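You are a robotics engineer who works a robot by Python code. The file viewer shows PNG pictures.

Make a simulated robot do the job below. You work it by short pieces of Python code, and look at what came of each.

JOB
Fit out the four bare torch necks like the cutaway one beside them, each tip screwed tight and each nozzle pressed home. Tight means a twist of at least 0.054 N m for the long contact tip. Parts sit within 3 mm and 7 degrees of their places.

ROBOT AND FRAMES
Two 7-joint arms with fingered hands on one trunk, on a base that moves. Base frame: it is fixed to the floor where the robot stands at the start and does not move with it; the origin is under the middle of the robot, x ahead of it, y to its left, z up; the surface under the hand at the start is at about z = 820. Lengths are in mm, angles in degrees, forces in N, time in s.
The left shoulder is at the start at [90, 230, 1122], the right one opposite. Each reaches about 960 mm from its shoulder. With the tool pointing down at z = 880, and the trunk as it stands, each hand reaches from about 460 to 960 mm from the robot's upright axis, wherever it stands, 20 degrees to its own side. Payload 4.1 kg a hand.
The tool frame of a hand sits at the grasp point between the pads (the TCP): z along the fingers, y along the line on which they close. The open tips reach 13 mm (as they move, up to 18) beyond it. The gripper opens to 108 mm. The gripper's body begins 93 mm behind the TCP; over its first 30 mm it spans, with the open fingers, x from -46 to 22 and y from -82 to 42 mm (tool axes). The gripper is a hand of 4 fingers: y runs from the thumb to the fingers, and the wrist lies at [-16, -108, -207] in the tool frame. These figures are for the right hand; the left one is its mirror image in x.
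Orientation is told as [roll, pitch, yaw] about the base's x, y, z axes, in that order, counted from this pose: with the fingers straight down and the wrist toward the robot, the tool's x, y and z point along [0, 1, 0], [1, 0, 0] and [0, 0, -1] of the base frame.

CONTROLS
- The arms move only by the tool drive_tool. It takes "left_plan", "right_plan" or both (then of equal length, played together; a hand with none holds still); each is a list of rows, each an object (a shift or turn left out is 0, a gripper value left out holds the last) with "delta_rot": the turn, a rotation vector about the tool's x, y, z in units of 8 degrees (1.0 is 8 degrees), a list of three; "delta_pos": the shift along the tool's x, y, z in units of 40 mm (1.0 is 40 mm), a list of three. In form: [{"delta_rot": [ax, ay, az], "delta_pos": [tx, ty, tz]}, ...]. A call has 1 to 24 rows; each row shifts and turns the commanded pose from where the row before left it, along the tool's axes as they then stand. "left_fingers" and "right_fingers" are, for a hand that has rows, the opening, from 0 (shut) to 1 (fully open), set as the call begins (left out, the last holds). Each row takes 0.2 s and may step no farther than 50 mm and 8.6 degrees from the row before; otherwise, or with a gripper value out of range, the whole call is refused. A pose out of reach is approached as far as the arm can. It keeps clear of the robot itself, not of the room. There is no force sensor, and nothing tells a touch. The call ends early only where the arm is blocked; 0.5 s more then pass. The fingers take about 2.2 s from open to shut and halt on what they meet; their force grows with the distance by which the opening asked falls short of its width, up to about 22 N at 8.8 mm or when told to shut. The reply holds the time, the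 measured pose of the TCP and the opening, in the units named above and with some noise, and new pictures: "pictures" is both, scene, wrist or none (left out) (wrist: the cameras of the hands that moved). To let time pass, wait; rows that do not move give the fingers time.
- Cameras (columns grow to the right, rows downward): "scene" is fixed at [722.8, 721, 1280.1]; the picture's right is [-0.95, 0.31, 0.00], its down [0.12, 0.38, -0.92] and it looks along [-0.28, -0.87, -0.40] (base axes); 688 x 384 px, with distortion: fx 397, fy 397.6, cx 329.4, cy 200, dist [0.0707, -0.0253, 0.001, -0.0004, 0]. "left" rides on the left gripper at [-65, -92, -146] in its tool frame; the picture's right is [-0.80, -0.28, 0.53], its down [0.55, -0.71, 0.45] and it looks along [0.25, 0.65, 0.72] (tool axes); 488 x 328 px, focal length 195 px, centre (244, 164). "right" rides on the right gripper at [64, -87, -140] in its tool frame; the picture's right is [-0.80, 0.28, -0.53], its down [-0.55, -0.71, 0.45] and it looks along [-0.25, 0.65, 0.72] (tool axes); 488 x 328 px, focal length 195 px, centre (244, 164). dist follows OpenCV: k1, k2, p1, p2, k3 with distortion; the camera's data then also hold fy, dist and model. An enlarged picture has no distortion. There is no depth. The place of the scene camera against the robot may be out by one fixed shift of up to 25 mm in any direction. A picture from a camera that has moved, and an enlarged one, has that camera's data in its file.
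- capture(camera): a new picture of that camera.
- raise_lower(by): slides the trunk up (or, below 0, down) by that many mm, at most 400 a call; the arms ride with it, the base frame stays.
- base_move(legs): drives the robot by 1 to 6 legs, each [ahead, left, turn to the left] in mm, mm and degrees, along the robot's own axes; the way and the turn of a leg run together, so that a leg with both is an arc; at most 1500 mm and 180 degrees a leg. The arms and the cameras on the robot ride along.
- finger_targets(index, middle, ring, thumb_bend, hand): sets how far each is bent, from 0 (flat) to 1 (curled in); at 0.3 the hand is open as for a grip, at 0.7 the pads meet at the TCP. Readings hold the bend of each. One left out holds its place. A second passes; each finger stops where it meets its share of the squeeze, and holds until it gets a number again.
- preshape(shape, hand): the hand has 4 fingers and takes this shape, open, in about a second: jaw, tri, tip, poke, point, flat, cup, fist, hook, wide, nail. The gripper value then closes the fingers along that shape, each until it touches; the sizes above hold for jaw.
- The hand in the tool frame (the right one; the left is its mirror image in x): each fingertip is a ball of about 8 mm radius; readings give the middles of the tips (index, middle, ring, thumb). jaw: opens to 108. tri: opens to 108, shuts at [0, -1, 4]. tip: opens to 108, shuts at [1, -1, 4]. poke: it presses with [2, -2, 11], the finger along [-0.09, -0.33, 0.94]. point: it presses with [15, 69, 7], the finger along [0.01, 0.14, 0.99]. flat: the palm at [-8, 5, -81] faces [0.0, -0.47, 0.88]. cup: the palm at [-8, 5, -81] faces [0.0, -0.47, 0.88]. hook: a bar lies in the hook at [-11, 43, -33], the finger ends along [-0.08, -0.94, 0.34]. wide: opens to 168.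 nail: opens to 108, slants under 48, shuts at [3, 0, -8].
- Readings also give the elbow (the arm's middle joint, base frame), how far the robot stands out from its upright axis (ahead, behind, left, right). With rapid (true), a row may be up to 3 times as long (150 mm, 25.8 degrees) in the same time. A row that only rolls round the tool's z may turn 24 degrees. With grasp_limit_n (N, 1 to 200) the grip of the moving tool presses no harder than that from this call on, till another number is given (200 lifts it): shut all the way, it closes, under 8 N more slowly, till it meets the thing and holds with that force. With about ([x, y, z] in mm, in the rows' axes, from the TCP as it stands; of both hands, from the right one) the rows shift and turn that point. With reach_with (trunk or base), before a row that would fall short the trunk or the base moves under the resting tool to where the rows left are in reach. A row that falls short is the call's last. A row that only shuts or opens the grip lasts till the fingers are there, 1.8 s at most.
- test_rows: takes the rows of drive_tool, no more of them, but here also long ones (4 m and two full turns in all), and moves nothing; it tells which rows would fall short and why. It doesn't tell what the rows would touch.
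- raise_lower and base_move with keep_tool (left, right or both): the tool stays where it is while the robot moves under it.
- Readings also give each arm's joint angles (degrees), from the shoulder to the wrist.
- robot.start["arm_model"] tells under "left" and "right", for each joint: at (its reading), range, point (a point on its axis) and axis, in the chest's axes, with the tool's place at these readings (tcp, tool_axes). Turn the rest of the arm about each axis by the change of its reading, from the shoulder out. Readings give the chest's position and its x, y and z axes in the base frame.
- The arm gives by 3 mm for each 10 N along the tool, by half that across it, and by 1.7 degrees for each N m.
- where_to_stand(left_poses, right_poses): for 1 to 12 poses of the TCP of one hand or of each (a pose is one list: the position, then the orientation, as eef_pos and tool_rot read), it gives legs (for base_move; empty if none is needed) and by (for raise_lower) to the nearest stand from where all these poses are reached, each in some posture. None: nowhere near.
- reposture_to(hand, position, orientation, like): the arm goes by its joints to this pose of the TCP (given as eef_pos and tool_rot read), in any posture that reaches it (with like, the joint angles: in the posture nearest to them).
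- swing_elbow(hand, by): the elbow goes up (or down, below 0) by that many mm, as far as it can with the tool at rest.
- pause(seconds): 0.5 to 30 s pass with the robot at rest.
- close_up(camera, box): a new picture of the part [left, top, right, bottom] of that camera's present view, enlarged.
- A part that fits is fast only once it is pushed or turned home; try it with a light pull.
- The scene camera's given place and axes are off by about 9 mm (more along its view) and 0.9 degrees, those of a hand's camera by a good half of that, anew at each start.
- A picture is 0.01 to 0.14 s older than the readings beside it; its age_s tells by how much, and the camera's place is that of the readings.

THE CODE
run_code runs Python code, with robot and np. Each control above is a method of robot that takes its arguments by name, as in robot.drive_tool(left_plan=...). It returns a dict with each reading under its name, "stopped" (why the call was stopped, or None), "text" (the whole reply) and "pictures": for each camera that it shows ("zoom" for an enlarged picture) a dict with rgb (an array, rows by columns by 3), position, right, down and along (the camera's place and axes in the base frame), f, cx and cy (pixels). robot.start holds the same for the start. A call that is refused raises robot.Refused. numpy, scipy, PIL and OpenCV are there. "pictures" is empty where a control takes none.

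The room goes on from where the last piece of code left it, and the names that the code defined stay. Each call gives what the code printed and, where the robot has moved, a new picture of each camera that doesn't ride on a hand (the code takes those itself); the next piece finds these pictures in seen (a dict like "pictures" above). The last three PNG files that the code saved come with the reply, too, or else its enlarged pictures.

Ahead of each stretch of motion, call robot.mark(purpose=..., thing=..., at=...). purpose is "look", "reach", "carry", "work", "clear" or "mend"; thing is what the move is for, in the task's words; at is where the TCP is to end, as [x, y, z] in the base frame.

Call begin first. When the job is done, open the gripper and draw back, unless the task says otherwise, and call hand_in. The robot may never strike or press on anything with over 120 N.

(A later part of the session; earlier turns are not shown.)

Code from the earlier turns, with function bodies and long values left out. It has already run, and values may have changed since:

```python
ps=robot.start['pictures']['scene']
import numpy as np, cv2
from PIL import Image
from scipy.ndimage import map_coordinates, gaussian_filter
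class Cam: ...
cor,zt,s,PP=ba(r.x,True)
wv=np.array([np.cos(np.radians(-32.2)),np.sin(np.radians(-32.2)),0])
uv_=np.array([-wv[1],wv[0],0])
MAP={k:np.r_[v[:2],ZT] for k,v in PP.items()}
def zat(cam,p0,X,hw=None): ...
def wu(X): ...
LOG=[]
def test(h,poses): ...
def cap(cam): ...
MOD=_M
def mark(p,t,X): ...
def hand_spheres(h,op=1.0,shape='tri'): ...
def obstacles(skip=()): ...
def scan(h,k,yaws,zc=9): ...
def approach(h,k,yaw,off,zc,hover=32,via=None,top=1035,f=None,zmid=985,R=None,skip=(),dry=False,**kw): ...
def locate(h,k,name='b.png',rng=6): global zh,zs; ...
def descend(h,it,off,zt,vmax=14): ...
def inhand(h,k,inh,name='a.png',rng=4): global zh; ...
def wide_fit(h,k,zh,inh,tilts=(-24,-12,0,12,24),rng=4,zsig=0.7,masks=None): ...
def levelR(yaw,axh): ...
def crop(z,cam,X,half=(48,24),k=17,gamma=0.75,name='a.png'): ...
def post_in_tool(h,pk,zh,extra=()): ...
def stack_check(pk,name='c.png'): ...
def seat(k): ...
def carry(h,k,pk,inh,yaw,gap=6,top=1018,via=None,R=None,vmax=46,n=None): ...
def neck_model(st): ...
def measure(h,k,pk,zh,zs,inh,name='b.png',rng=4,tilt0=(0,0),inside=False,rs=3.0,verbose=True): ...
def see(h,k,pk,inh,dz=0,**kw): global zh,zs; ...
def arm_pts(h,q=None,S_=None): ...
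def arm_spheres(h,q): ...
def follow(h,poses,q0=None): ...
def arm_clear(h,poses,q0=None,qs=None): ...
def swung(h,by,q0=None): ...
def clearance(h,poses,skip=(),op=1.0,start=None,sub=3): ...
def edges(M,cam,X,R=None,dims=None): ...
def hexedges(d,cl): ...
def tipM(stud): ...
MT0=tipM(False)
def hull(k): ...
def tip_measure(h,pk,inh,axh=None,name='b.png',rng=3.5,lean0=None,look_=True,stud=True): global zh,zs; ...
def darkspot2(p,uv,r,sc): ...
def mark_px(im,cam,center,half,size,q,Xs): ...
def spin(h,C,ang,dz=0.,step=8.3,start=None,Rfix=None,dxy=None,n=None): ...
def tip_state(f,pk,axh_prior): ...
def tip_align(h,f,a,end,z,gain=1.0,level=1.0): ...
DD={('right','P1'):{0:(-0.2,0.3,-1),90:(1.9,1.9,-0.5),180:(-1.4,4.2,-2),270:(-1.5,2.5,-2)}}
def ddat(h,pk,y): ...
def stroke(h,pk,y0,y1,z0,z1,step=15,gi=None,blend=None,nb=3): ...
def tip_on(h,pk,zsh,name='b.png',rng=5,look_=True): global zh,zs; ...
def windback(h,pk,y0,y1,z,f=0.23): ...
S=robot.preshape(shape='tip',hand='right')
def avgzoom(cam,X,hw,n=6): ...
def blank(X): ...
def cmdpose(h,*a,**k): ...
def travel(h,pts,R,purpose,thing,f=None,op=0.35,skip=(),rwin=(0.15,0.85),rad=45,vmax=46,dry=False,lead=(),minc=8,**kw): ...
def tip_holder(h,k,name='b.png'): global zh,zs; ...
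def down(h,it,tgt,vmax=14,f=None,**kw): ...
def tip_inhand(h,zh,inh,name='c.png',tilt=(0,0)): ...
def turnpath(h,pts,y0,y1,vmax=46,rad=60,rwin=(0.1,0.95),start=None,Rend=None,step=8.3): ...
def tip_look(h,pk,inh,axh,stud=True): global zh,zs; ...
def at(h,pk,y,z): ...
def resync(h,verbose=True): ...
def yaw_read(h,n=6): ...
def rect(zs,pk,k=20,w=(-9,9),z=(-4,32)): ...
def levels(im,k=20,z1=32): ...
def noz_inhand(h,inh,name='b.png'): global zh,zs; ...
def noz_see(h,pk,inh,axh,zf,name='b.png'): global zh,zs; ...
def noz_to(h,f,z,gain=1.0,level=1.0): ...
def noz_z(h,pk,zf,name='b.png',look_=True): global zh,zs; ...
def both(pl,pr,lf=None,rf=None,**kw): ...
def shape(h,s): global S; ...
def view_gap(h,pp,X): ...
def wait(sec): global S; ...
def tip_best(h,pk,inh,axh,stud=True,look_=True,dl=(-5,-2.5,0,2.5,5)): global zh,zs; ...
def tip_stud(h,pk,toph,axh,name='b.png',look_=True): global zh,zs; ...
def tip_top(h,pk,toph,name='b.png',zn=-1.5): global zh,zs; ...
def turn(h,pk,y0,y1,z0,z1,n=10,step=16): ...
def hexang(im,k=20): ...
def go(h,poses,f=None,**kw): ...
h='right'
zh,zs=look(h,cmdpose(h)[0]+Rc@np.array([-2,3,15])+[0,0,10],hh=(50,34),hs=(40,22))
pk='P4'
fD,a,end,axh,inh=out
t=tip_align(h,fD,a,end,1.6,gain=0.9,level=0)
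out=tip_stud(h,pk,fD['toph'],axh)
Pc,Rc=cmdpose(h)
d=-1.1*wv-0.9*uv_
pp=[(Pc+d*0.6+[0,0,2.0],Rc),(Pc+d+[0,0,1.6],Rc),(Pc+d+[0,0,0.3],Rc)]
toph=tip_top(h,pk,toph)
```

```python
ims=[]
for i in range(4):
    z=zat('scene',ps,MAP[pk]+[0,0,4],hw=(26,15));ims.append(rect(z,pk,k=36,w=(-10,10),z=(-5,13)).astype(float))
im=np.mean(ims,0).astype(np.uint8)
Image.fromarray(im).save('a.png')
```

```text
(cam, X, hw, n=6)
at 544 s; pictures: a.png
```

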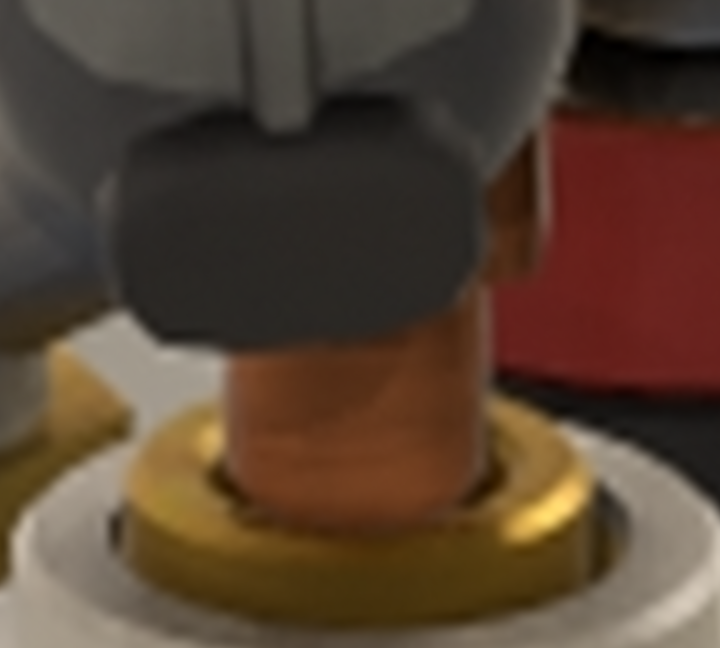

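```python
print(out[0].keys())
z=avgzoom('scene',MAP[pk]+[0,0,4],(26,15),n=8)
k=40
im=rect(z,pk,k=k,w=(-10,10),z=(-5,13))
im2=np.clip((im.astype(float)/255)**0.6*255,0,255).astype(np.uint8).copy()
cs=Cam(z,cor['scene']);v=MAP[pk]-cs.o;el=np.arctan2(-v[2],np.linalg.norm(v[:2]));print('elev',np.degrees(el),np.tan(el))
def ell(im,r,zc,x0=0,col=(0,255,0)):
    for t in np.radians(np.arange(0,360,6)):
        x=x0+r*np.cos(t);zz=zc-r*np.sin(t)*np.tan(el);cv2.circle(im,(int((x+10)*k),int((13-zz)*k)),1,col,-1)
o=im2.copy();ell(o,4.1,0,-0.1);ell(o,3.55,7,-0.1,(0,255,255));ell(o,6,7,-0.1,(0,255,255));ell(o,6,5.7,-0.1,(255,0,255))
Image.fromarray(np.hstack([im2,o])).save('a.png')
print(MT0['dims'],MOD['T']['dims'])
```

```text
dict_keys(['toph', 'top', 'dd', 'Rc'])
elev 20.684726374264738 0.37756390457774097
{'af': np.float64(5.18698734428577), 'hh': 14.9, 'rc': np.float64(5.022558019272339), 'hc': np.float64(23.199543371710362), 'rt': np.float64(2.616534794027836), 'h': np.float64(28.074655062303357), 'rs': 3.9, 'ls': 9.0, 'yaw': 30.0} {'af': np.float64(5.18698734428577), 'hh': 14.9, 'rc': np.float64(5.022558019272339), 'hc': np.float64(23.199543371710362), 'rt': np.float64(2.616534794027836), 'h': np.float64(28.074655062303357), 'rs': 3.8, 'ls': 7.0, 'yaw': 0.0}
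at 544 s; pictures: a.png
```

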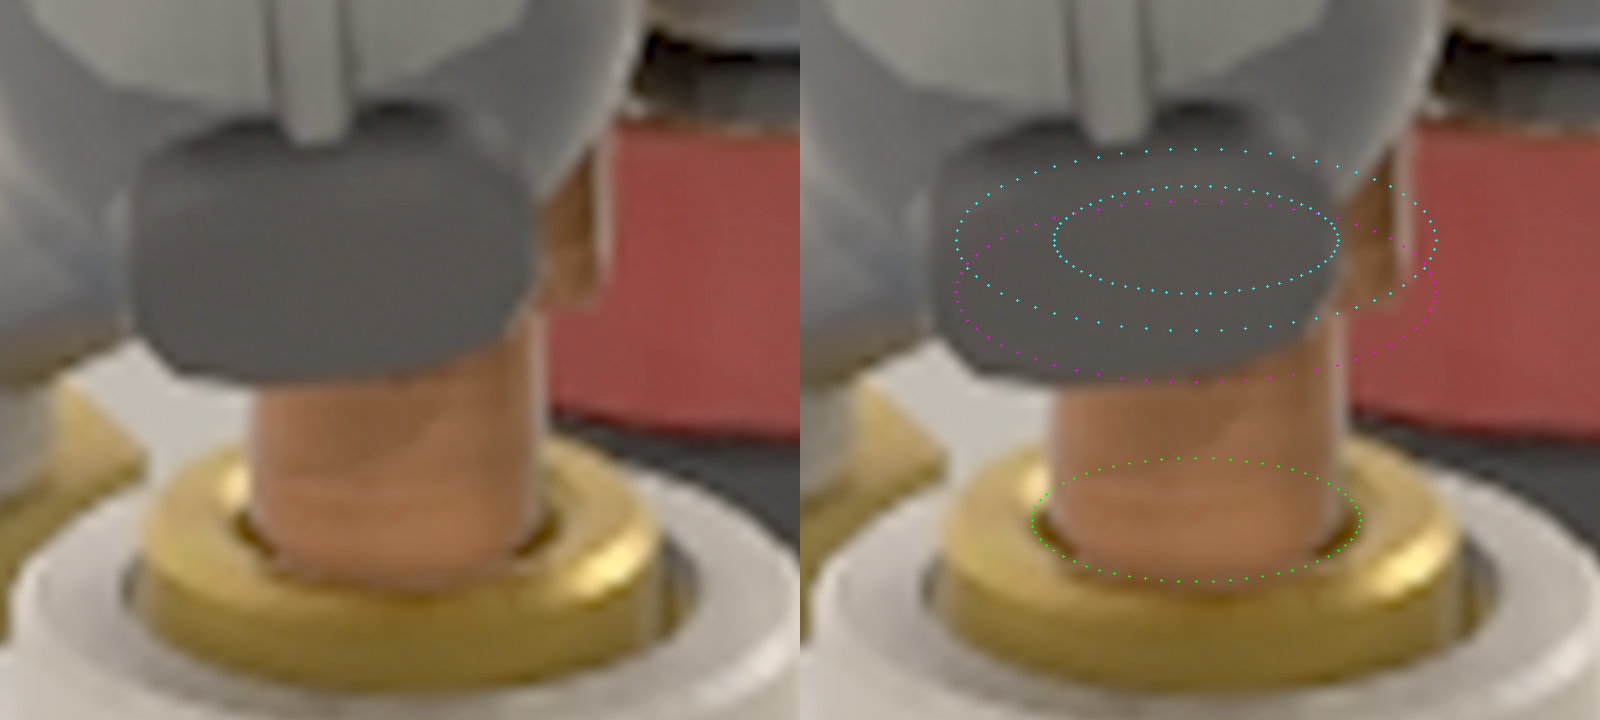

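```python
Pc,Rc=cmdpose(h)
d=-1.2*uv_
pp=[(Pc+d*0.5+[0,0,2.4],Rc),(Pc+d+[0,0,2.2],Rc),(Pc+d+[0,0,0.9],Rc),(Pc+d+[0,0,-0.4],Rc)]
mark('carry','last contact tip',pp[-1][0]);go(h,pp)
def mouth(pk,name='a.png'):
    z=avgzoom('scene',MAP[pk]+[0,0,4],(26,15),n=6);im=rect(z,pk,k=40,w=(-10,10),z=(-5,13))
    im2=np.clip((im.astype(float)/255)**0.6*255,0,255).astype(np.uint8).copy()
    o=im2.copy();ell(o,4.1,0,-0.1);ell(o,6,7,-0.1,(0,255,255));ell(o,6,5.7,-0.1,(255,0,255))
    Image.fromarray(np.hstack([im2,o])).save(name)
k=40;mouth(pk)
toph=tip_top(h,pk,toph)
```

```text
right t=544.9 wu=[305.84 157.26 991.9 ] rot=[-0.5, -0.1, -89.7] width=1.1 tips=[[10.1, 5.7, 4.4], [-9.0, 6.8, 4.3], [-26.7, -5.5, -70.5], [0.6, -9.8, 3.1]] q=[89, -4, -99, 58, -90, 102, -12]  err [0.12 0.48 1.86]
 top-post if on the thread [-0.22 -0.29 33.7 ] top in hand [ -1.33   1.1  -12.75]
at 545 s; pictures: scene, a.png, b.png
```

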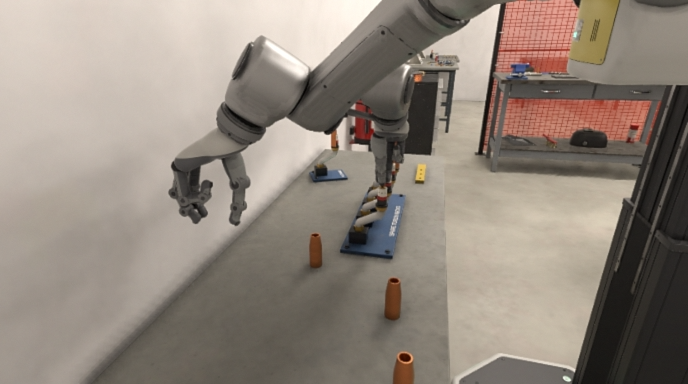

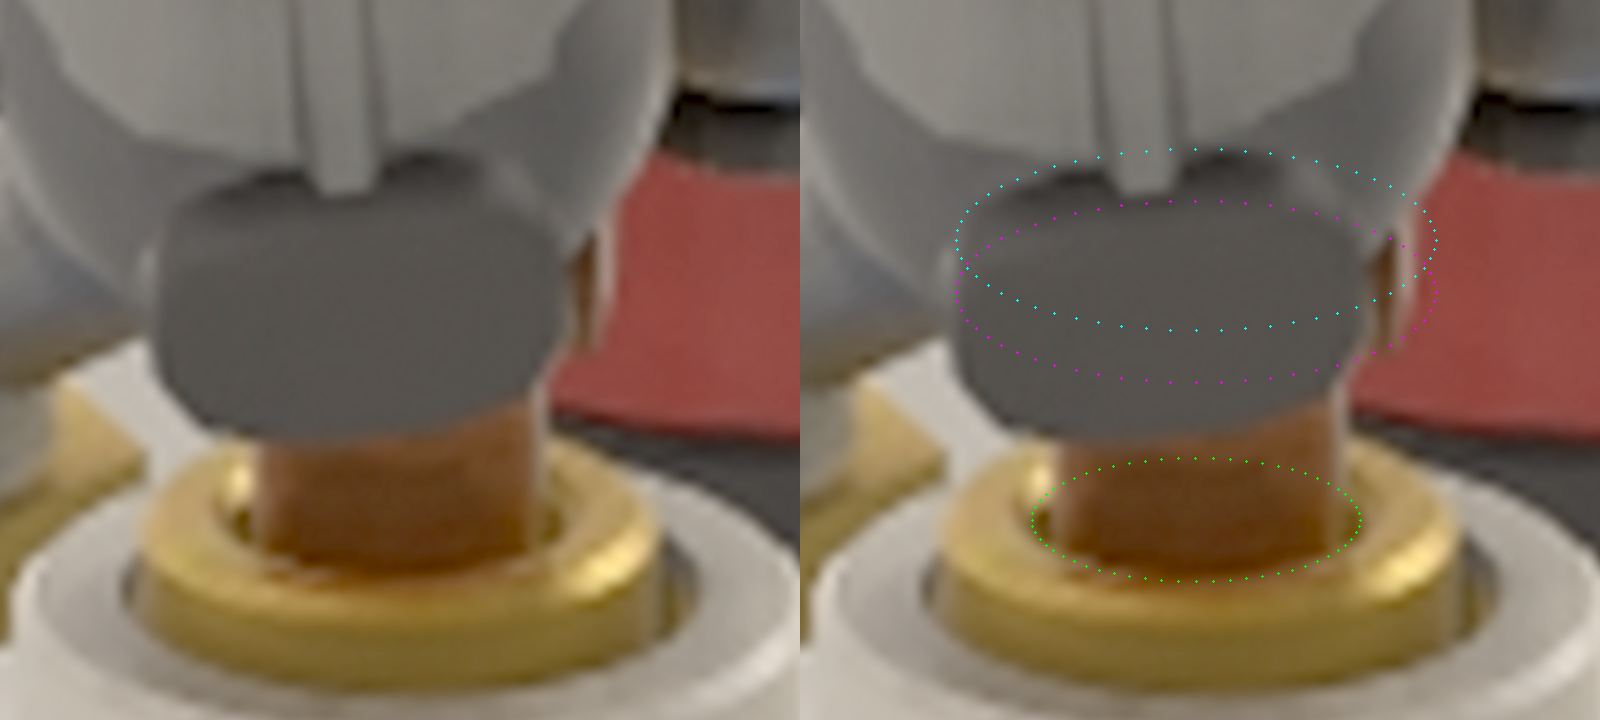

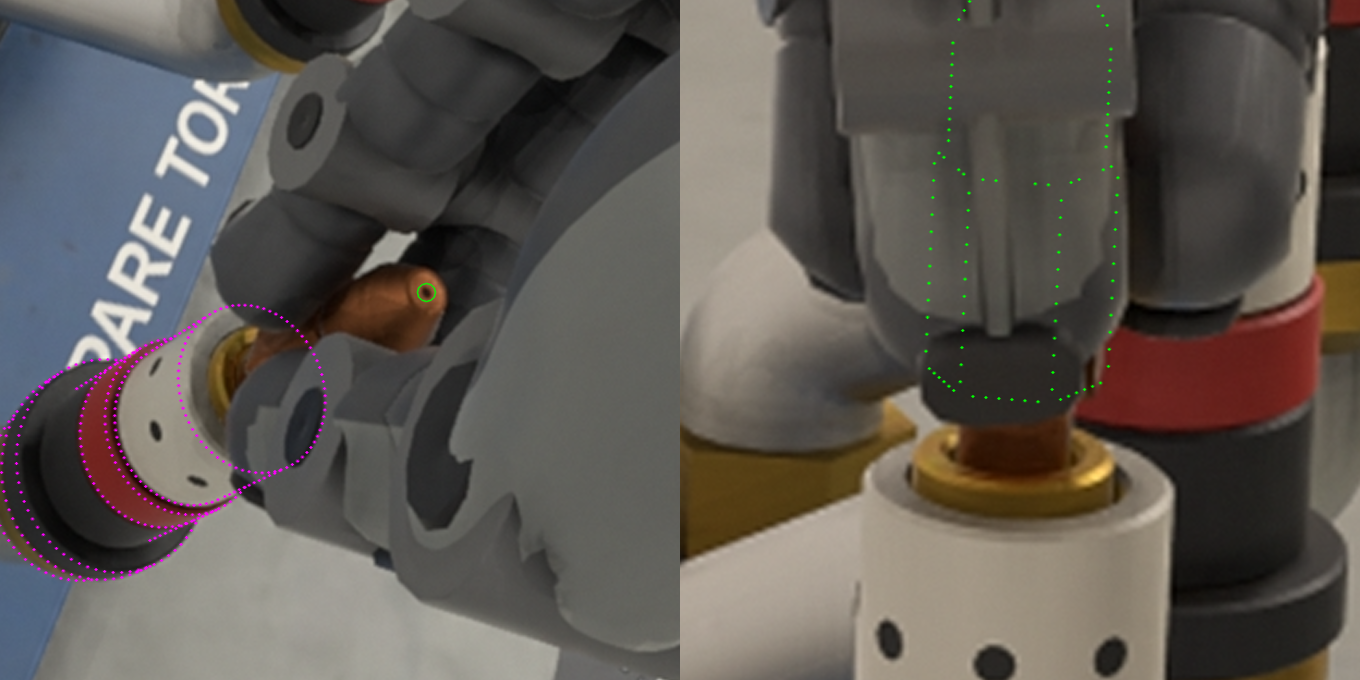

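```python
st=cmdpose(h);Pc,Rc=st
GI=np.array([-1.3,1.6,15.0])
dnow=wu(Pc+Rc@GI-[0,0,5.7]-MAP[pk]);print('dd now',dnow,DD[(h,pk)])
DD[(h,pk)]={-45:(0.1,0,-0.4),0:(0.2,0.3,-0.6),90:(0.9,1.0,-0.3),180:(-0.8,2.9,-1.2),270:(float(dnow[0]),float(dnow[1]),float(dnow[2])+0.8)}
print(DD[(h,pk)])
full=stroke(h,pk,270,-40,5.5,4.5,step=16,blend=st)
print(len(full),test(h,full)[:200])
pp=stroke(h,pk,270,70,5.3,4.7,step=16,blend=st)
print(len(pp),test(h,pp)[:100],clearance(h,pp,skip=('P4',),op=0.05,start=st))
```

```text
dd now [-0.5  -0.15 -2.46] {-45: (0.1, 0, -0.4), 0: (0.2, 0.3, -0.6), 90: (0.9, 1.0, -0.3), 180: (-0.8, 3.0, -0.8), 270: (-0.6, 1.8, 0.4)}
{-45: (0.1, 0, -0.4), 0: (0.2, 0.3, -0.6), 90: (0.9, 1.0, -0.3), 180: (-0.8, 2.9, -1.2), 270: (-0.49829167949574027, -0.15210077596249783, -1.6583685427370483)}
21 every row is in reach
right fingertips at the last pose, as now bent (base frame): [[353.0, -31.0, 988.0], [335.0, -38.0, 987.0], [314.0, -32.0, 1061.0], [339.0, -19.0, 988.0]]
14 every row is in reach
right fingertips at the last pose, as now bent (base frame): [[338.0, -18.0, 9 [('P3', (29.5, 41)), ('P4n', (58.6, 0)), ('P3n', (83.8, 34)), ('arm:P1', (98.4, 0)), ('P2', (109.6, 41))]
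at 545 s; pictures: scene
```

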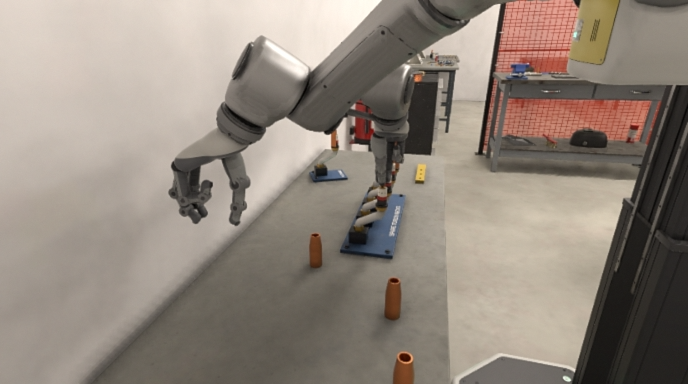

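```python
pp=stroke(h,pk,270,60,5.3,4.7,step=16,blend=st)
mark('work','screw the contact tip into the neck',pp[-1][0]);go(h,pp)
r=tip_on(h,pk,5.0)
print(np.round(wu(np.array(S['right_elbow']))))
```

```text
right t=548.9 wu=[304.37 156.22 991.6 ] rot=[0.1, -0.6, 60.0] width=0.0 tips=[[9.1, 3.0, 4.6], [-9.8, 7.2, 3.4], [-27.5, -4.9, -70.4], [0.5, -11.0, 3.9]] q=[31, 8, -35, 102, -147, 81, 173]  err [0.88 0.91 0.48]
 shoulder over neck 4.82 shoulder in tool [-2.37 -0.09 17.44] dd [ 0.75 -1.24 -2.96] neck rms 0.15 [208] res [-0.17 -0.3 ]
[ 109. -218. 1066.]
at 549 s; pictures: scene, b.png
```

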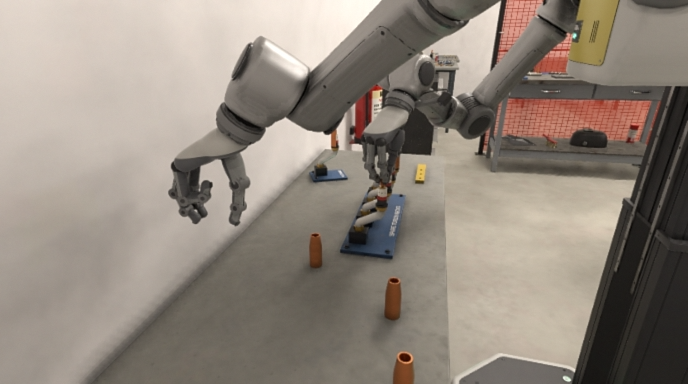

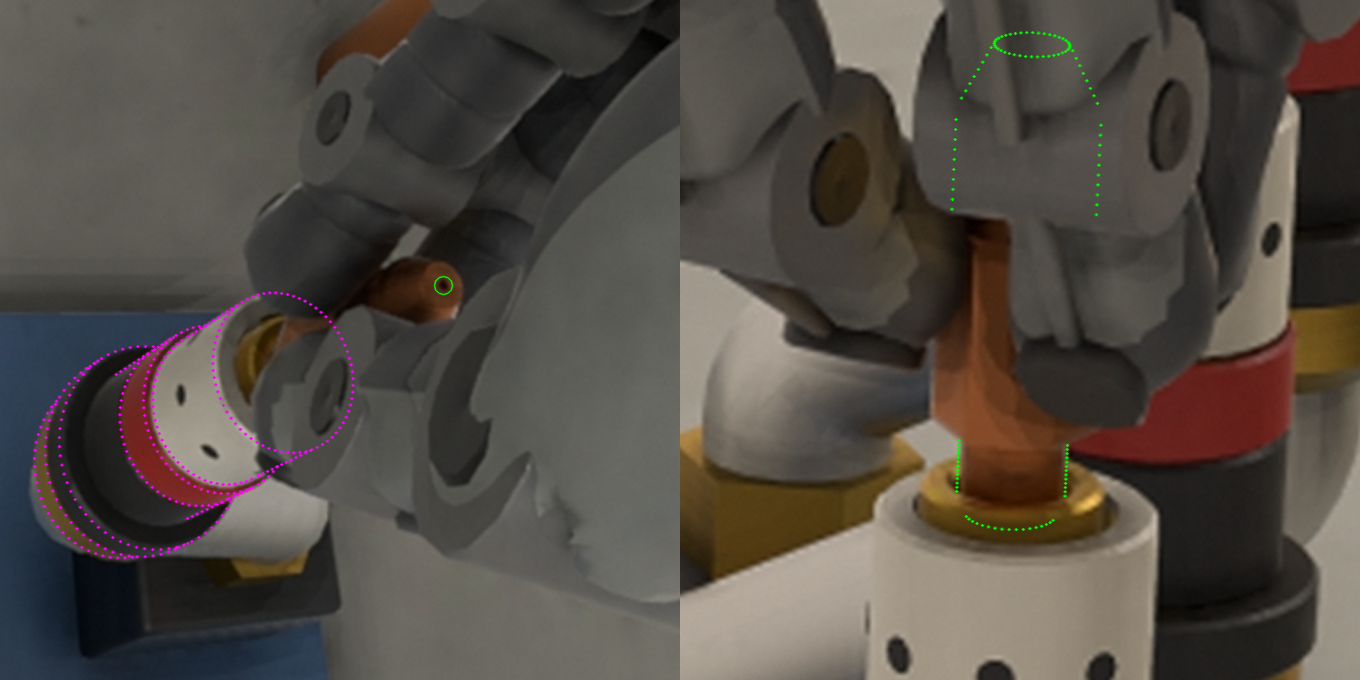

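```python
st=cmdpose(h)
for y1 in (285,300,315,330,345):
    pp=[st]+stroke(h,pk,60,y1,5,5,step=22,blend=st)
    Q=follow(h,pp)
    print(y1,len(pp),test(h,pp).split('\n')[0][:160],np.round(Q[-1]),clearance(h,pp,skip=('P4',),op=0.25,start=st)[:3])
for y1 in (45,30,15):
    pp=stroke(h,pk,60,y1,5,5,step=8,blend=st);Q=follow(h,pp)
    print(y1,len(pp),test(h,pp).split('\n')[0][:160],np.round(Q[-1]),clearance(h,pp,skip=('P4',),op=0.25,start=st)[:3])
```

```text
285 13 every row is in reach [  83.   -2.  -89.   65. -109.  108.  -21.] [('P3', (29.4, 19)), ('P4n', (58.9, 12)), ('P3n', (82.3, 0))]
300 14 every row is in reach [  84.   -0.  -90.   73. -114.  105.  -30.] [('P3', (29.4, 19)), ('P4n', (58.9, 12)), ('P3n', (82.2, 12))]
315 15 every row is in reach [  85.    2.  -91.   80. -119.  101.  -38.] [('P3', (29.4, 19)), ('P4n', (58.9, 12)), ('P3n', (82.2, 12))]
330 15 every row is in reach [  86.    5.  -93.   87. -124.   96.  -46.] [('P3', (29.6, 19)), ('P4n', (58.9, 12)), ('P3n', (82.2, 12))]
345 16 every row is in reach [  88.    8.  -95.   93. -129.   88.  -55.] [('P3', (29.4, 19)), ('P4n', (58.9, 12)), ('P3n', (82.2, 12))]
45 3 every row is in reach [  20.   -4.  -27.  107. -163.   89.  171.] [('P3', (37.4, 41)), ('P4n', (60.0, 12)), ('P3n', (84.6, 34))]
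30 6 right hand would fall short: row 3, 4, 5 (row 3: joint 5, 7 at its end (1 is at the shoulder); short by 1.0 mm and 4.0 degrees; another posture of the arm reach [  14.   -9.  -26.  113. -163.   90.  171.] [('P3', (37.1, 41)), ('P4n', (60.0, 12)), ('P3n', (84.5, 34))]
15 8 right hand would fall short: row 3, 4, 5, 6, 7 (row 3: joint 5, 7 at its end (1 is at the shoulder); short by 2.0 mm and 4.0 degrees; another posture of the arm [   7.  -14.  -27.  121. -163.   91.  171.] [('P3', (37.2, 41)), ('P4n', (60.0, 12)), ('arm:P2', (66.0, 0))]
at 549 s; pictures: scene
```

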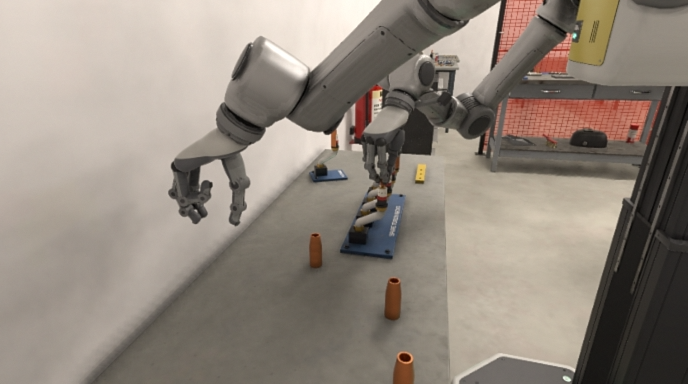

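```python
DD[(h,pk)].update({60:(0.8,-0.6,-1.2),330:(0,-0.3,-1.2),385:(0.2,0,-0.8)})
for kk in (-45,0): DD[(h,pk)].pop(kk,None)
for y1 in (360,375,385,400):
    pp=[st]+stroke(h,pk,60,y1,5,5,step=22,blend=st)
    Q=follow(h,pp)
    print(y1,len(pp),test(h,pp).split('\n')[0][:260],np.round(Q[-1]),clearance(h,pp,skip=('P4',),op=0.25,start=st)[:5])
print(np.round(Q[::2]))
```

```text
360 17 every row is in reach [  89.   12.  -97.   98. -133.   80.  -64.] [('P3', (29.4, 19)), ('P4n', (59.0, 12)), ('P3n', (82.3, 0)), ('arm:P1', (91.9, 0)), ('arm:P2', (107.5, 0))]
375 17 every row is in reach [  91.   15.  -99.  102. -136.   70.  -73.] [('P3', (29.5, 19)), ('P4n', (59.0, 12)), ('P3n', (82.3, 0)), ('arm:P1', (92.3, 0)), ('arm:P2', (107.5, 0))]
385 18 every row is in reach [  91.   17. -101.  103. -138.   62.  -80.] [('P3', (29.5, 19)), ('P4n', (59.0, 12)), ('P3n', (82.3, 0)), ('arm:P1', (92.0, 0)), ('arm:P2', (107.5, 0))]
400 18 every row is in reach [  93.   20. -104.  104. -138.   49.  -91.] [('P3', (29.4, 19)), ('P4n', (58.9, 12)), ('P3n', (82.3, 12)), ('arm:P1', (92.3, 0)), ('arm:P2', (107.5, 0))]
[[  30.    7.  -34.  102. -148.   82.  171.]
 [  48.   19.  -53.   88. -111.   66.  148.]
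 [  56.   12.  -56.   67.  -91.   83.   99.]
 [  67.    3.  -65.   48.  -87.  102.   57.]
 [  76.   -4.  -79.   43.  -91.  111.   19.]
 [  82.   -4.  -87.   56. -102.  110.  -10.]
 [  85.    1.  -91.   78. -118.  102.  -35.]
 [  89.   10.  -96.   97. -131.   83.  -60.]
 [  92.   19. -103.  104. -138.   55.  -86.]]
at 549 s; pictures: scene
```

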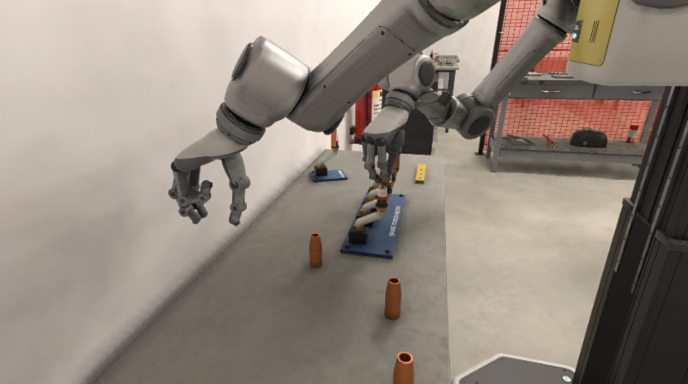

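```python
DD[(h,pk)].update({60:(0.8,-0.9,-2.0),90:(0.9,0.6,-1.2),385:(0.2,0,-1.2)})
GI=np.array([-1.3,1.6,14.8])
windback(h,pk,60,385,4.9)
r=tip_on(h,pk,4.9)
```

```text
right t=554.1 wu=[301.15 155.14 990.6 ] rot=[-0.1, -0.2, 25.5] width=26.3 tips=[[10.6, 19.6, 4.4], [-10.6, 20.2, 4.7], [-26.7, -7.8, -59.9], [-0.9, -20.9, 3.3]] q=[100, 13, -109, 103, -136, 56, -70]  err [-1.8  -0.64  0.28]
 shoulder over neck 6.23 shoulder in tool [-5.2   3.63 17.38] dd [ 3.69 -2.68 -5.11] neck rms 0.2 [211] res [-0.12 -0.22]
at 554 s; pictures: scene, b.png
```

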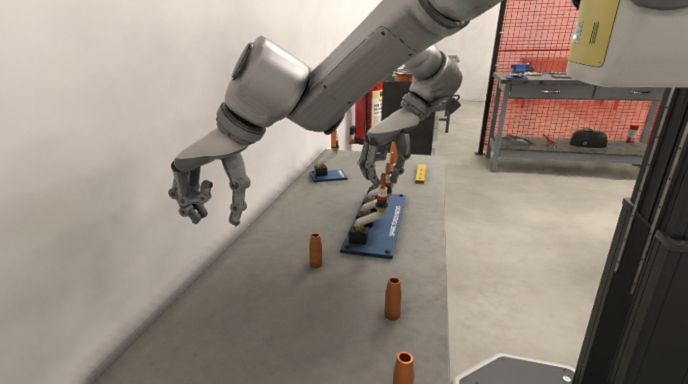

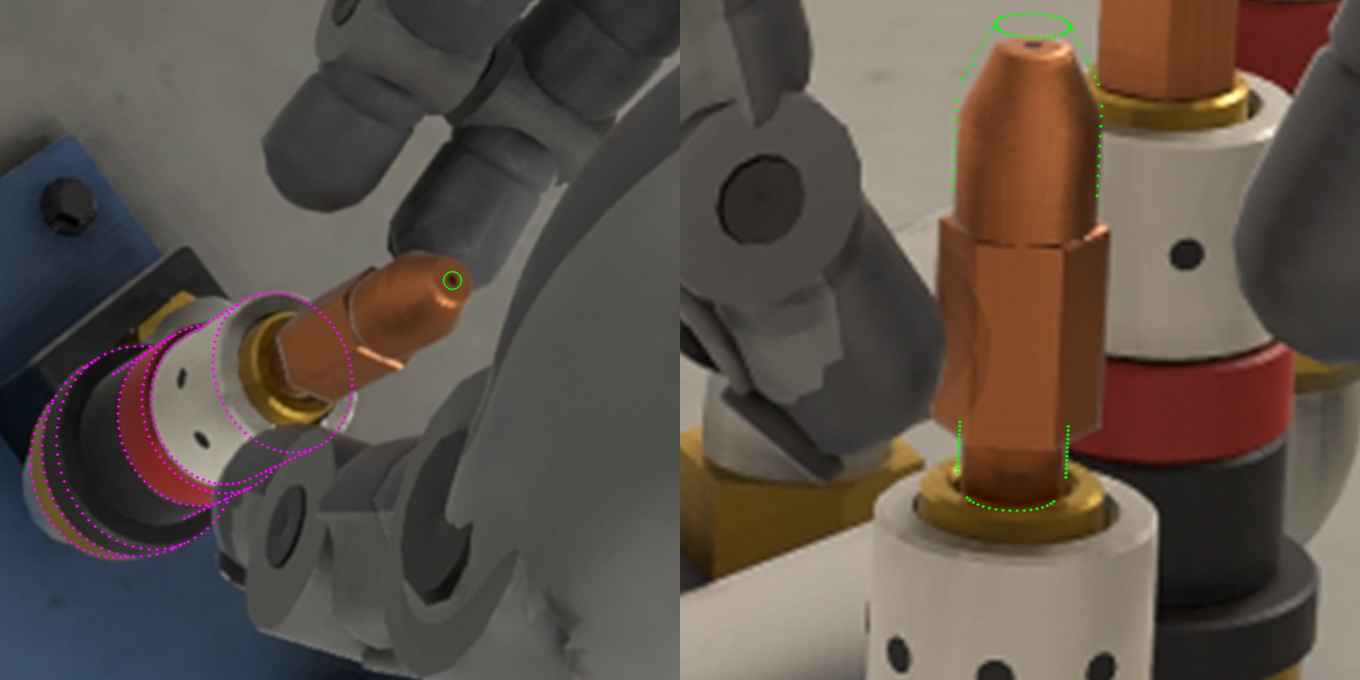

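```python
print(levels(rect(zs,pk,z=(-4,36)),z1=36) if False else '')
def tipz(pk,n=3):
    z=avgzoom('scene',MAP[pk]+[0,0,16],(36,20),n=n);k=20;im=rect(z,pk,k=k,z=(-4,38))
    g=gaussian_filter(im.astype(float),(2,0,0));mid=im.shape[1]//2
    d=g[:,mid-12:mid+12,0].mean(1);return im
DD[(h,pk)].update({385:(1.4,-2.2,-1.4),330:(0.3,-1.3,-1.4)})
pp=stroke(h,pk,385,65,4.9,3.8,step=16.5);print(test(h,pp)[:60])
turn(h,pk,385,65,4.8,3.7,n=8,step=16.5)
r=tip_on(h,pk,3.8)
```

```text
every row is in reach
right fingertips at the last pose, as 
right t=559.3 wu=[306.01 151.93 989.7 ] rot=[0.1, -0.5, 65.0] width=0.4 tips=[[10.3, 7.0, 4.7], [-9.9, 4.4, 4.5], [-26.1, -4.1, -71.3], [1.6, -9.2, 2.6]] q=[36, 14, -41, 100, -139, 75, 173]  err [ 2.29 -1.79  1.25]
 shoulder over neck 4.57 shoulder in tool [-1.35  2.24 16.69] dd [ 1.13 -0.09 -4.62] neck rms 0.16 [234] res [-0.07 -0.12]
at 559 s; pictures: scene, b.png
```

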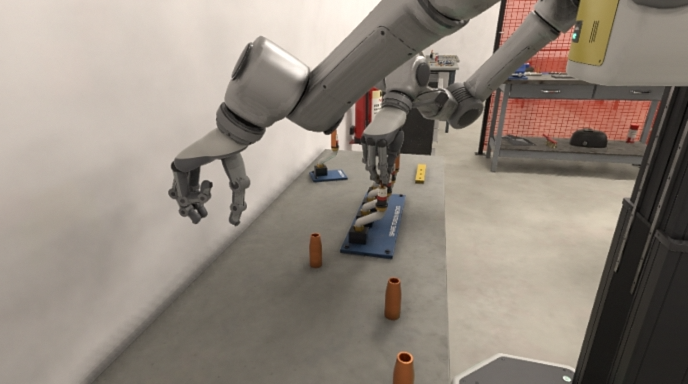

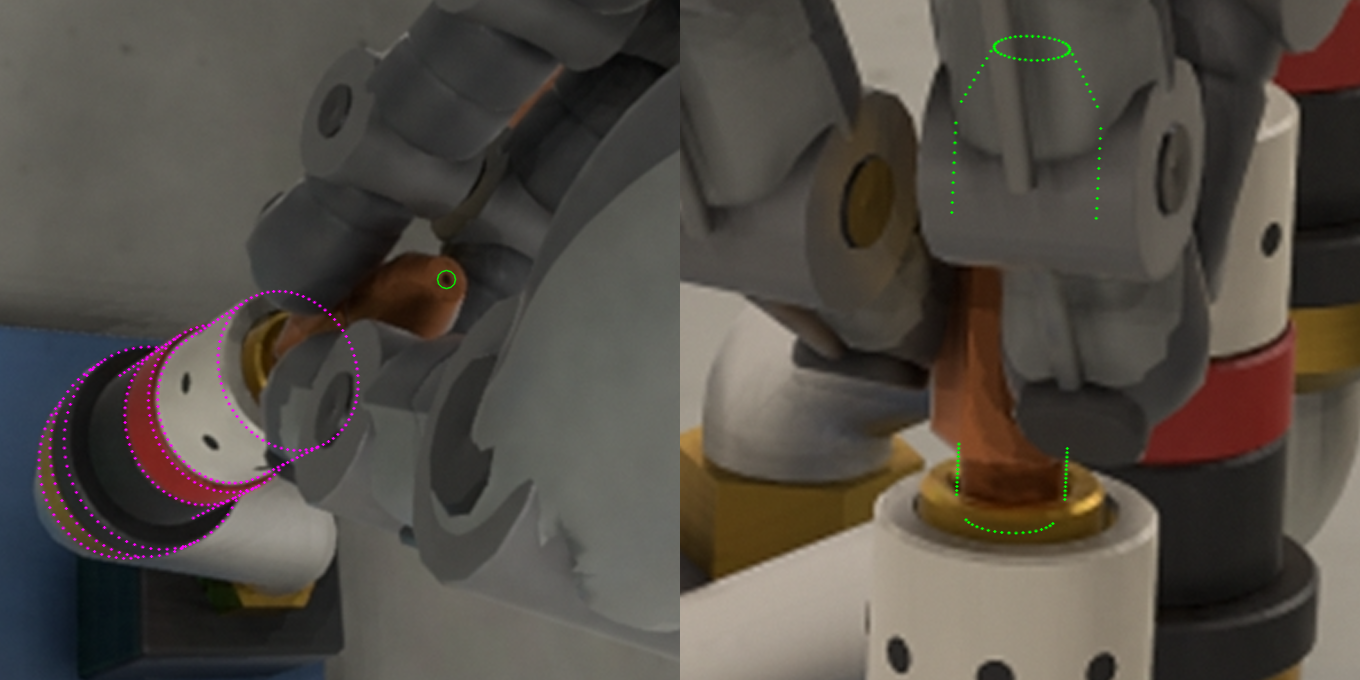

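```python
def topz(pk,guess,name='a.png'):
    """shoulder height from the scene camera: the dark bore on the tip's top"""
    z=avgzoom('scene',MAP[pk]+[0,0,16],(36,20),n=3);k=20;im=rect(z,pk,k=k,z=(-4,36))
    g=gaussian_filter(im.astype(float).mean(2),2.5);zt=guess+28
    a,b=int((36-zt-1.6)*k),int((36-zt+1.6)*k);sub=g[a:b,170:190].mean(1)-gaussian_filter(g,10)[a:b,170:190].mean(1)
    i=a+np.argmin(sub);Image.fromarray(im).save(name)
    return round(36-i/k-28,2),im
windback(h,pk,65,385,3.7)
z4,im=topz(pk,3.7);print('shoulder',z4)
```

```text
right t=564.4 wu=[302.96 155.45 989.6 ] rot=[-0.1, -0.3, 25.7] width=25.4 tips=[[10.1, 20.7, 4.4], [-8.4, 20.4, 3.8], [-26.9, -6.6, -60.5], [-1.2, -19.6, 2.9]] q=[99, 14, -109, 103, -137, 56, -70]  err [-1.19  1.87  0.68]
shoulder 3.85
at 564 s; pictures: scene, a.png
```

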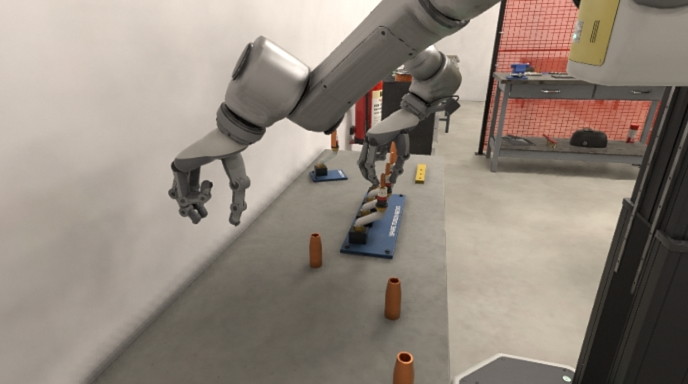

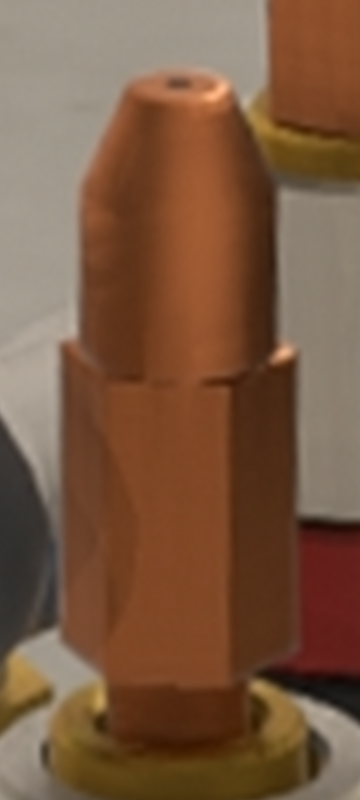

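```python
turn(h,pk,385,65,3.8,2.7,n=8,step=16.5)
windback(h,pk,65,385,2.7)
z4,im=topz(pk,2.7);print('shoulder',z4)
```

```text
right t=570.7 wu=[304.89 152.76 987.8 ] rot=[0.4, -0.2, 64.8] width=0.0 tips=[[8.0, -2.0, 2.1], [-10.9, 5.6, 2.6], [-26.2, -3.8, -70.7], [0.6, -9.1, 2.6]] q=[36, 13, -41, 99, -139, 76, 173]  err [ 1.18 -0.96  0.35]
right t=575.4 wu=[303.48 156.13 988.  ] rot=[-0.2, -0.4, 25.8] width=27.9 tips=[[10.2, 19.6, 4.1], [-9.3, 19.8, 3.9], [-26.6, -8.3, -60.5], [-1.4, -21.0, 3.2]] q=[100, 14, -109, 103, -137, 56, -70]  err [-0.67  2.55  0.08]
shoulder 2.75
at 575 s; pictures: scene, a.png
```

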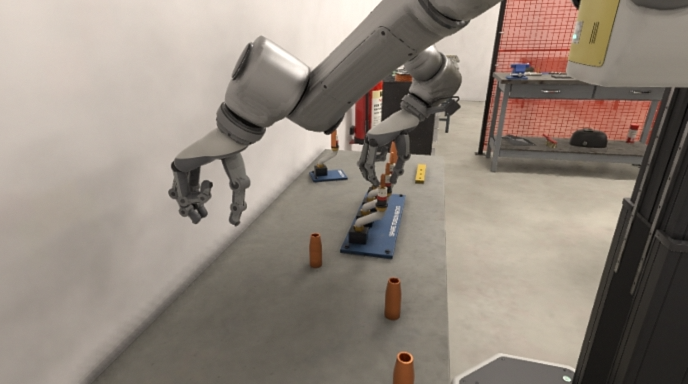

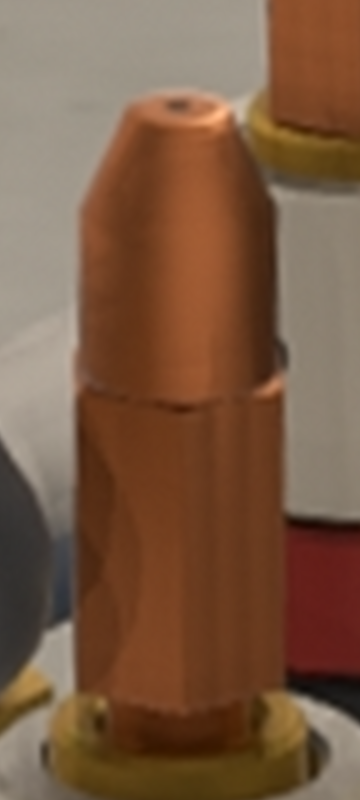

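```python
turn(h,pk,385,65,2.8,1.7,n=8,step=16.5)
print('P3 seated reads',topz('P3',0.6,'c.png')[0])
```

```text
right t=581.7 wu=[305.37 155.19 987.9 ] rot=[-0.1, -0.6, 65.3] width=0.1 tips=[[9.6, 3.1, 4.5], [-9.9, 5.6, 3.6], [-27.1, -4.3, -71.1], [1.0, -11.0, 3.3]] q=[36, 14, -41, 99, -139, 75, 173]  err [1.66 1.47 1.45]
P3 seated reads 1.4
at 582 s; pictures: scene, c.png
```

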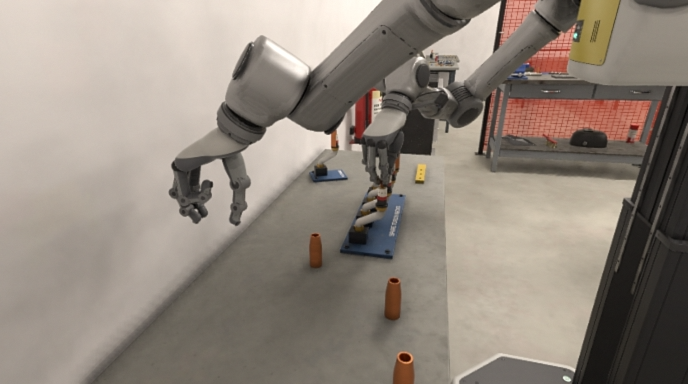

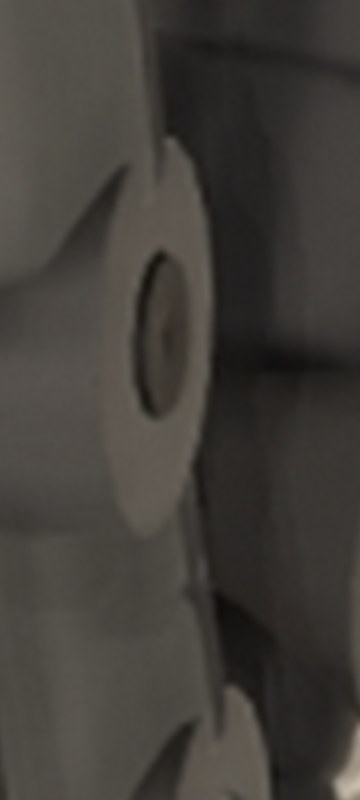

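```python
st=cmdpose(h)
print(clearance(h,[st,st],skip=('P4',),op=1.0,start=st))
GI0=GI.copy();GI=np.array([0.3,-1.2,14.2])
pp=[st]+stroke(h,pk,65,385,1.7,1.7,step=22,blend=st)
print(test(h,pp)[:50],clearance(h,pp,skip=('P4',),op=0.25,start=st))
for i in range(203,210): print(i,LOG[i][2]['time_s'],LOG[i][2]['right_shape'],LOG[i][2]['right_grip_width'],np.round(LOG[i][2]['right_fingertips'],1).tolist(),np.round(LOG[i][2]['right_tool_rot']))
```

```text
[('P3', (30.3, 41)), ('P4n', (56.9, 12)), ('P3n', (74.3, 34)), ('arm:P1', (89.3, 0)), ('arm:P2', (110.2, 0))]
every row is in reach
right fingertips at the last [('P3', (24.5, 19)), ('P4n', (54.7, 34)), ('P3n', (76.7, 12)), ('arm:P1', (89.3, 0)), ('P2', (109.4, 41))]
203 495.8 tri 24.7 [[9.3, 18.9, 3.7], [-9.8, 20.0, 3.8], [-27.2, -8.8, -60.1], [-1.3, -21.5, 2.7]] [   0.   -0. -107.]
204 502.1 tri 2.6 [[10.1, 8.2, 4.1], [-10.3, 9.5, 4.0], [-26.6, -3.9, -71.1], [0.2, -9.0, 2.8]] [ -0.   0. -72.]
205 502.9 tip 102.4 [[1.9, 57.6, 3.7], [-10.2, -4.8, -48.1], [-26.4, -7.1, -61.4], [-7.0, -58.2, 2.7]] [ -0.   0. -72.]
206 508.6 tip 26.7 [[0.6, 18.0, 3.5], [-8.8, -4.1, -51.2], [-27.5, -7.0, -59.8], [-1.0, -21.2, 2.6]] [  -0.    0. -107.]
207 513.9 tip 8.2 [[1.5, 9.7, 2.6], [-8.7, -1.9, -63.1], [-27.1, -5.0, -70.6], [0.7, -10.4, 2.5]] [ 0.  0. 18.]
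208 516.1 tip 7.4 [[1.6, 8.7, 3.5], [-8.7, -1.9, -63.1], [-27.1, -5.0, -70.6], [0.8, -9.3, 3.2]] [ -0.   0. -42.]
209 518.6 tip 27.3 [[-0.1, 19.0, 4.1], [-9.7, -4.9, -50.9], [-26.9, -7.9, -59.6], [-0.7, -21.6, 3.2]] [-0.  0. 34.]
at 582 s; pictures: scene
```

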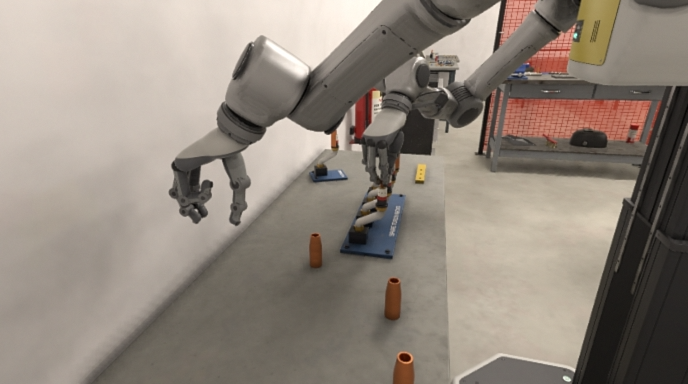

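```python
mark('work','screw the contact tip into the neck',st[0])
shape('right','tip')
windback(h,pk,65,385,1.7,f=0.22)
z4,im=topz(pk,1.7);print('shoulder',z4,'hex',hexang(rect(avgzoom('scene',MAP[pk]+[0,0,16],(36,20),n=3),pk)))
r=tip_on(h,pk,z4)
```

```text
right t=582.6 wu=[302.88 154.45 986.6 ] rot=[-0.5, -0.3, 65.6] width=103.6 tips=[[2.8, 55.9, 4.8], [-9.8, -3.9, -48.1], [-26.5, -8.1, -61.3], [-7.0, -56.5, 2.7]] q=[36, 14, -42, 99, -139, 75, 173] 
right t=588.2 wu=[306.95 154.18 987.8 ] rot=[-0.3, -0.4, 25.8] width=23.7 tips=[[0.1, 19.3, 3.7], [-9.3, -4.5, -50.6], [-27.2, -7.3, -59.1], [-1.2, -21.1, 3.4]] q=[98, 15, -107, 103, -137, 57, -73]  err [-0.41  0.87  1.48]
shoulder 1.55 hex 21.0
 shoulder over neck 3.02 shoulder in tool [-0.75 -0.12 16.14] dd [ 2.83 -2.7  -4.66] neck rms 0.23 [207] res [-0.07 -0.12]
at 588 s; pictures: scene, a.png, b.png
```

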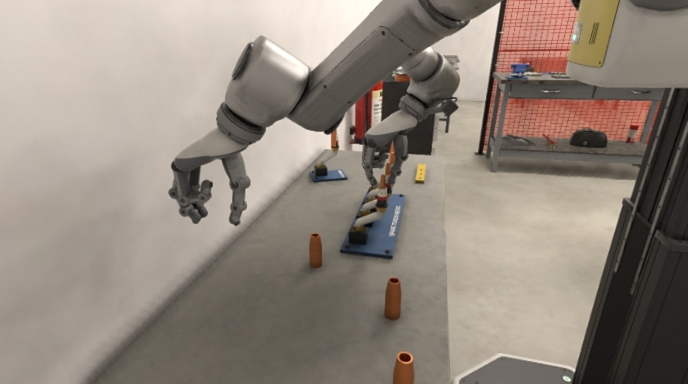

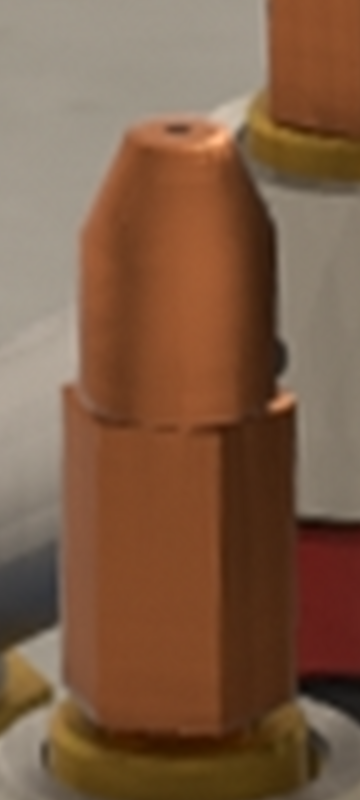

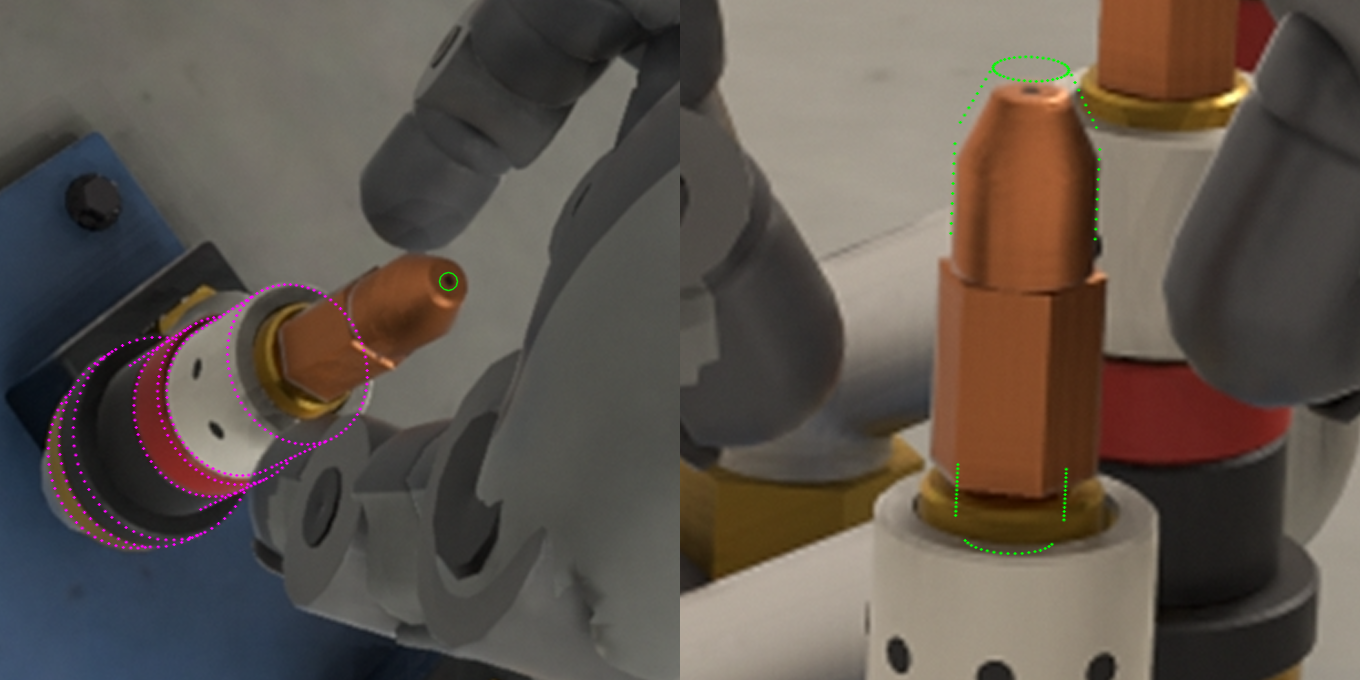

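```python
turn(h,pk,385,65,1.6,0.6,n=14,step=16.5)
z=avgzoom('scene',MAP[pk]+[0,0,16],(36,20),n=3);Image.fromarray(rect(z,pk,k=22,w=(-16,16))).save('a.png')
zh=zat(h,cap(h),MAP[pk]+[0,0,8],hw=(62,42));Image.fromarray(cv2.resize(zh['rgb'],None,fx=2,fy=2,interpolation=cv2.INTER_CUBIC)).save('b.png')
```

```text
right t=594.3 wu=[306.17 157.11 985.7 ] rot=[-0.3, -0.3, 65.7] width=7.9 tips=[[2.7, 8.6, 3.9], [-8.9, -2.1, -62.9], [-27.4, -4.5, -70.8], [-0.4, -13.1, 2.9]] q=[36, 14, -42, 98, -139, 74, 173]  err [-0.18  1.53  0.95]
at 594 s; pictures: scene, a.png, b.png
```

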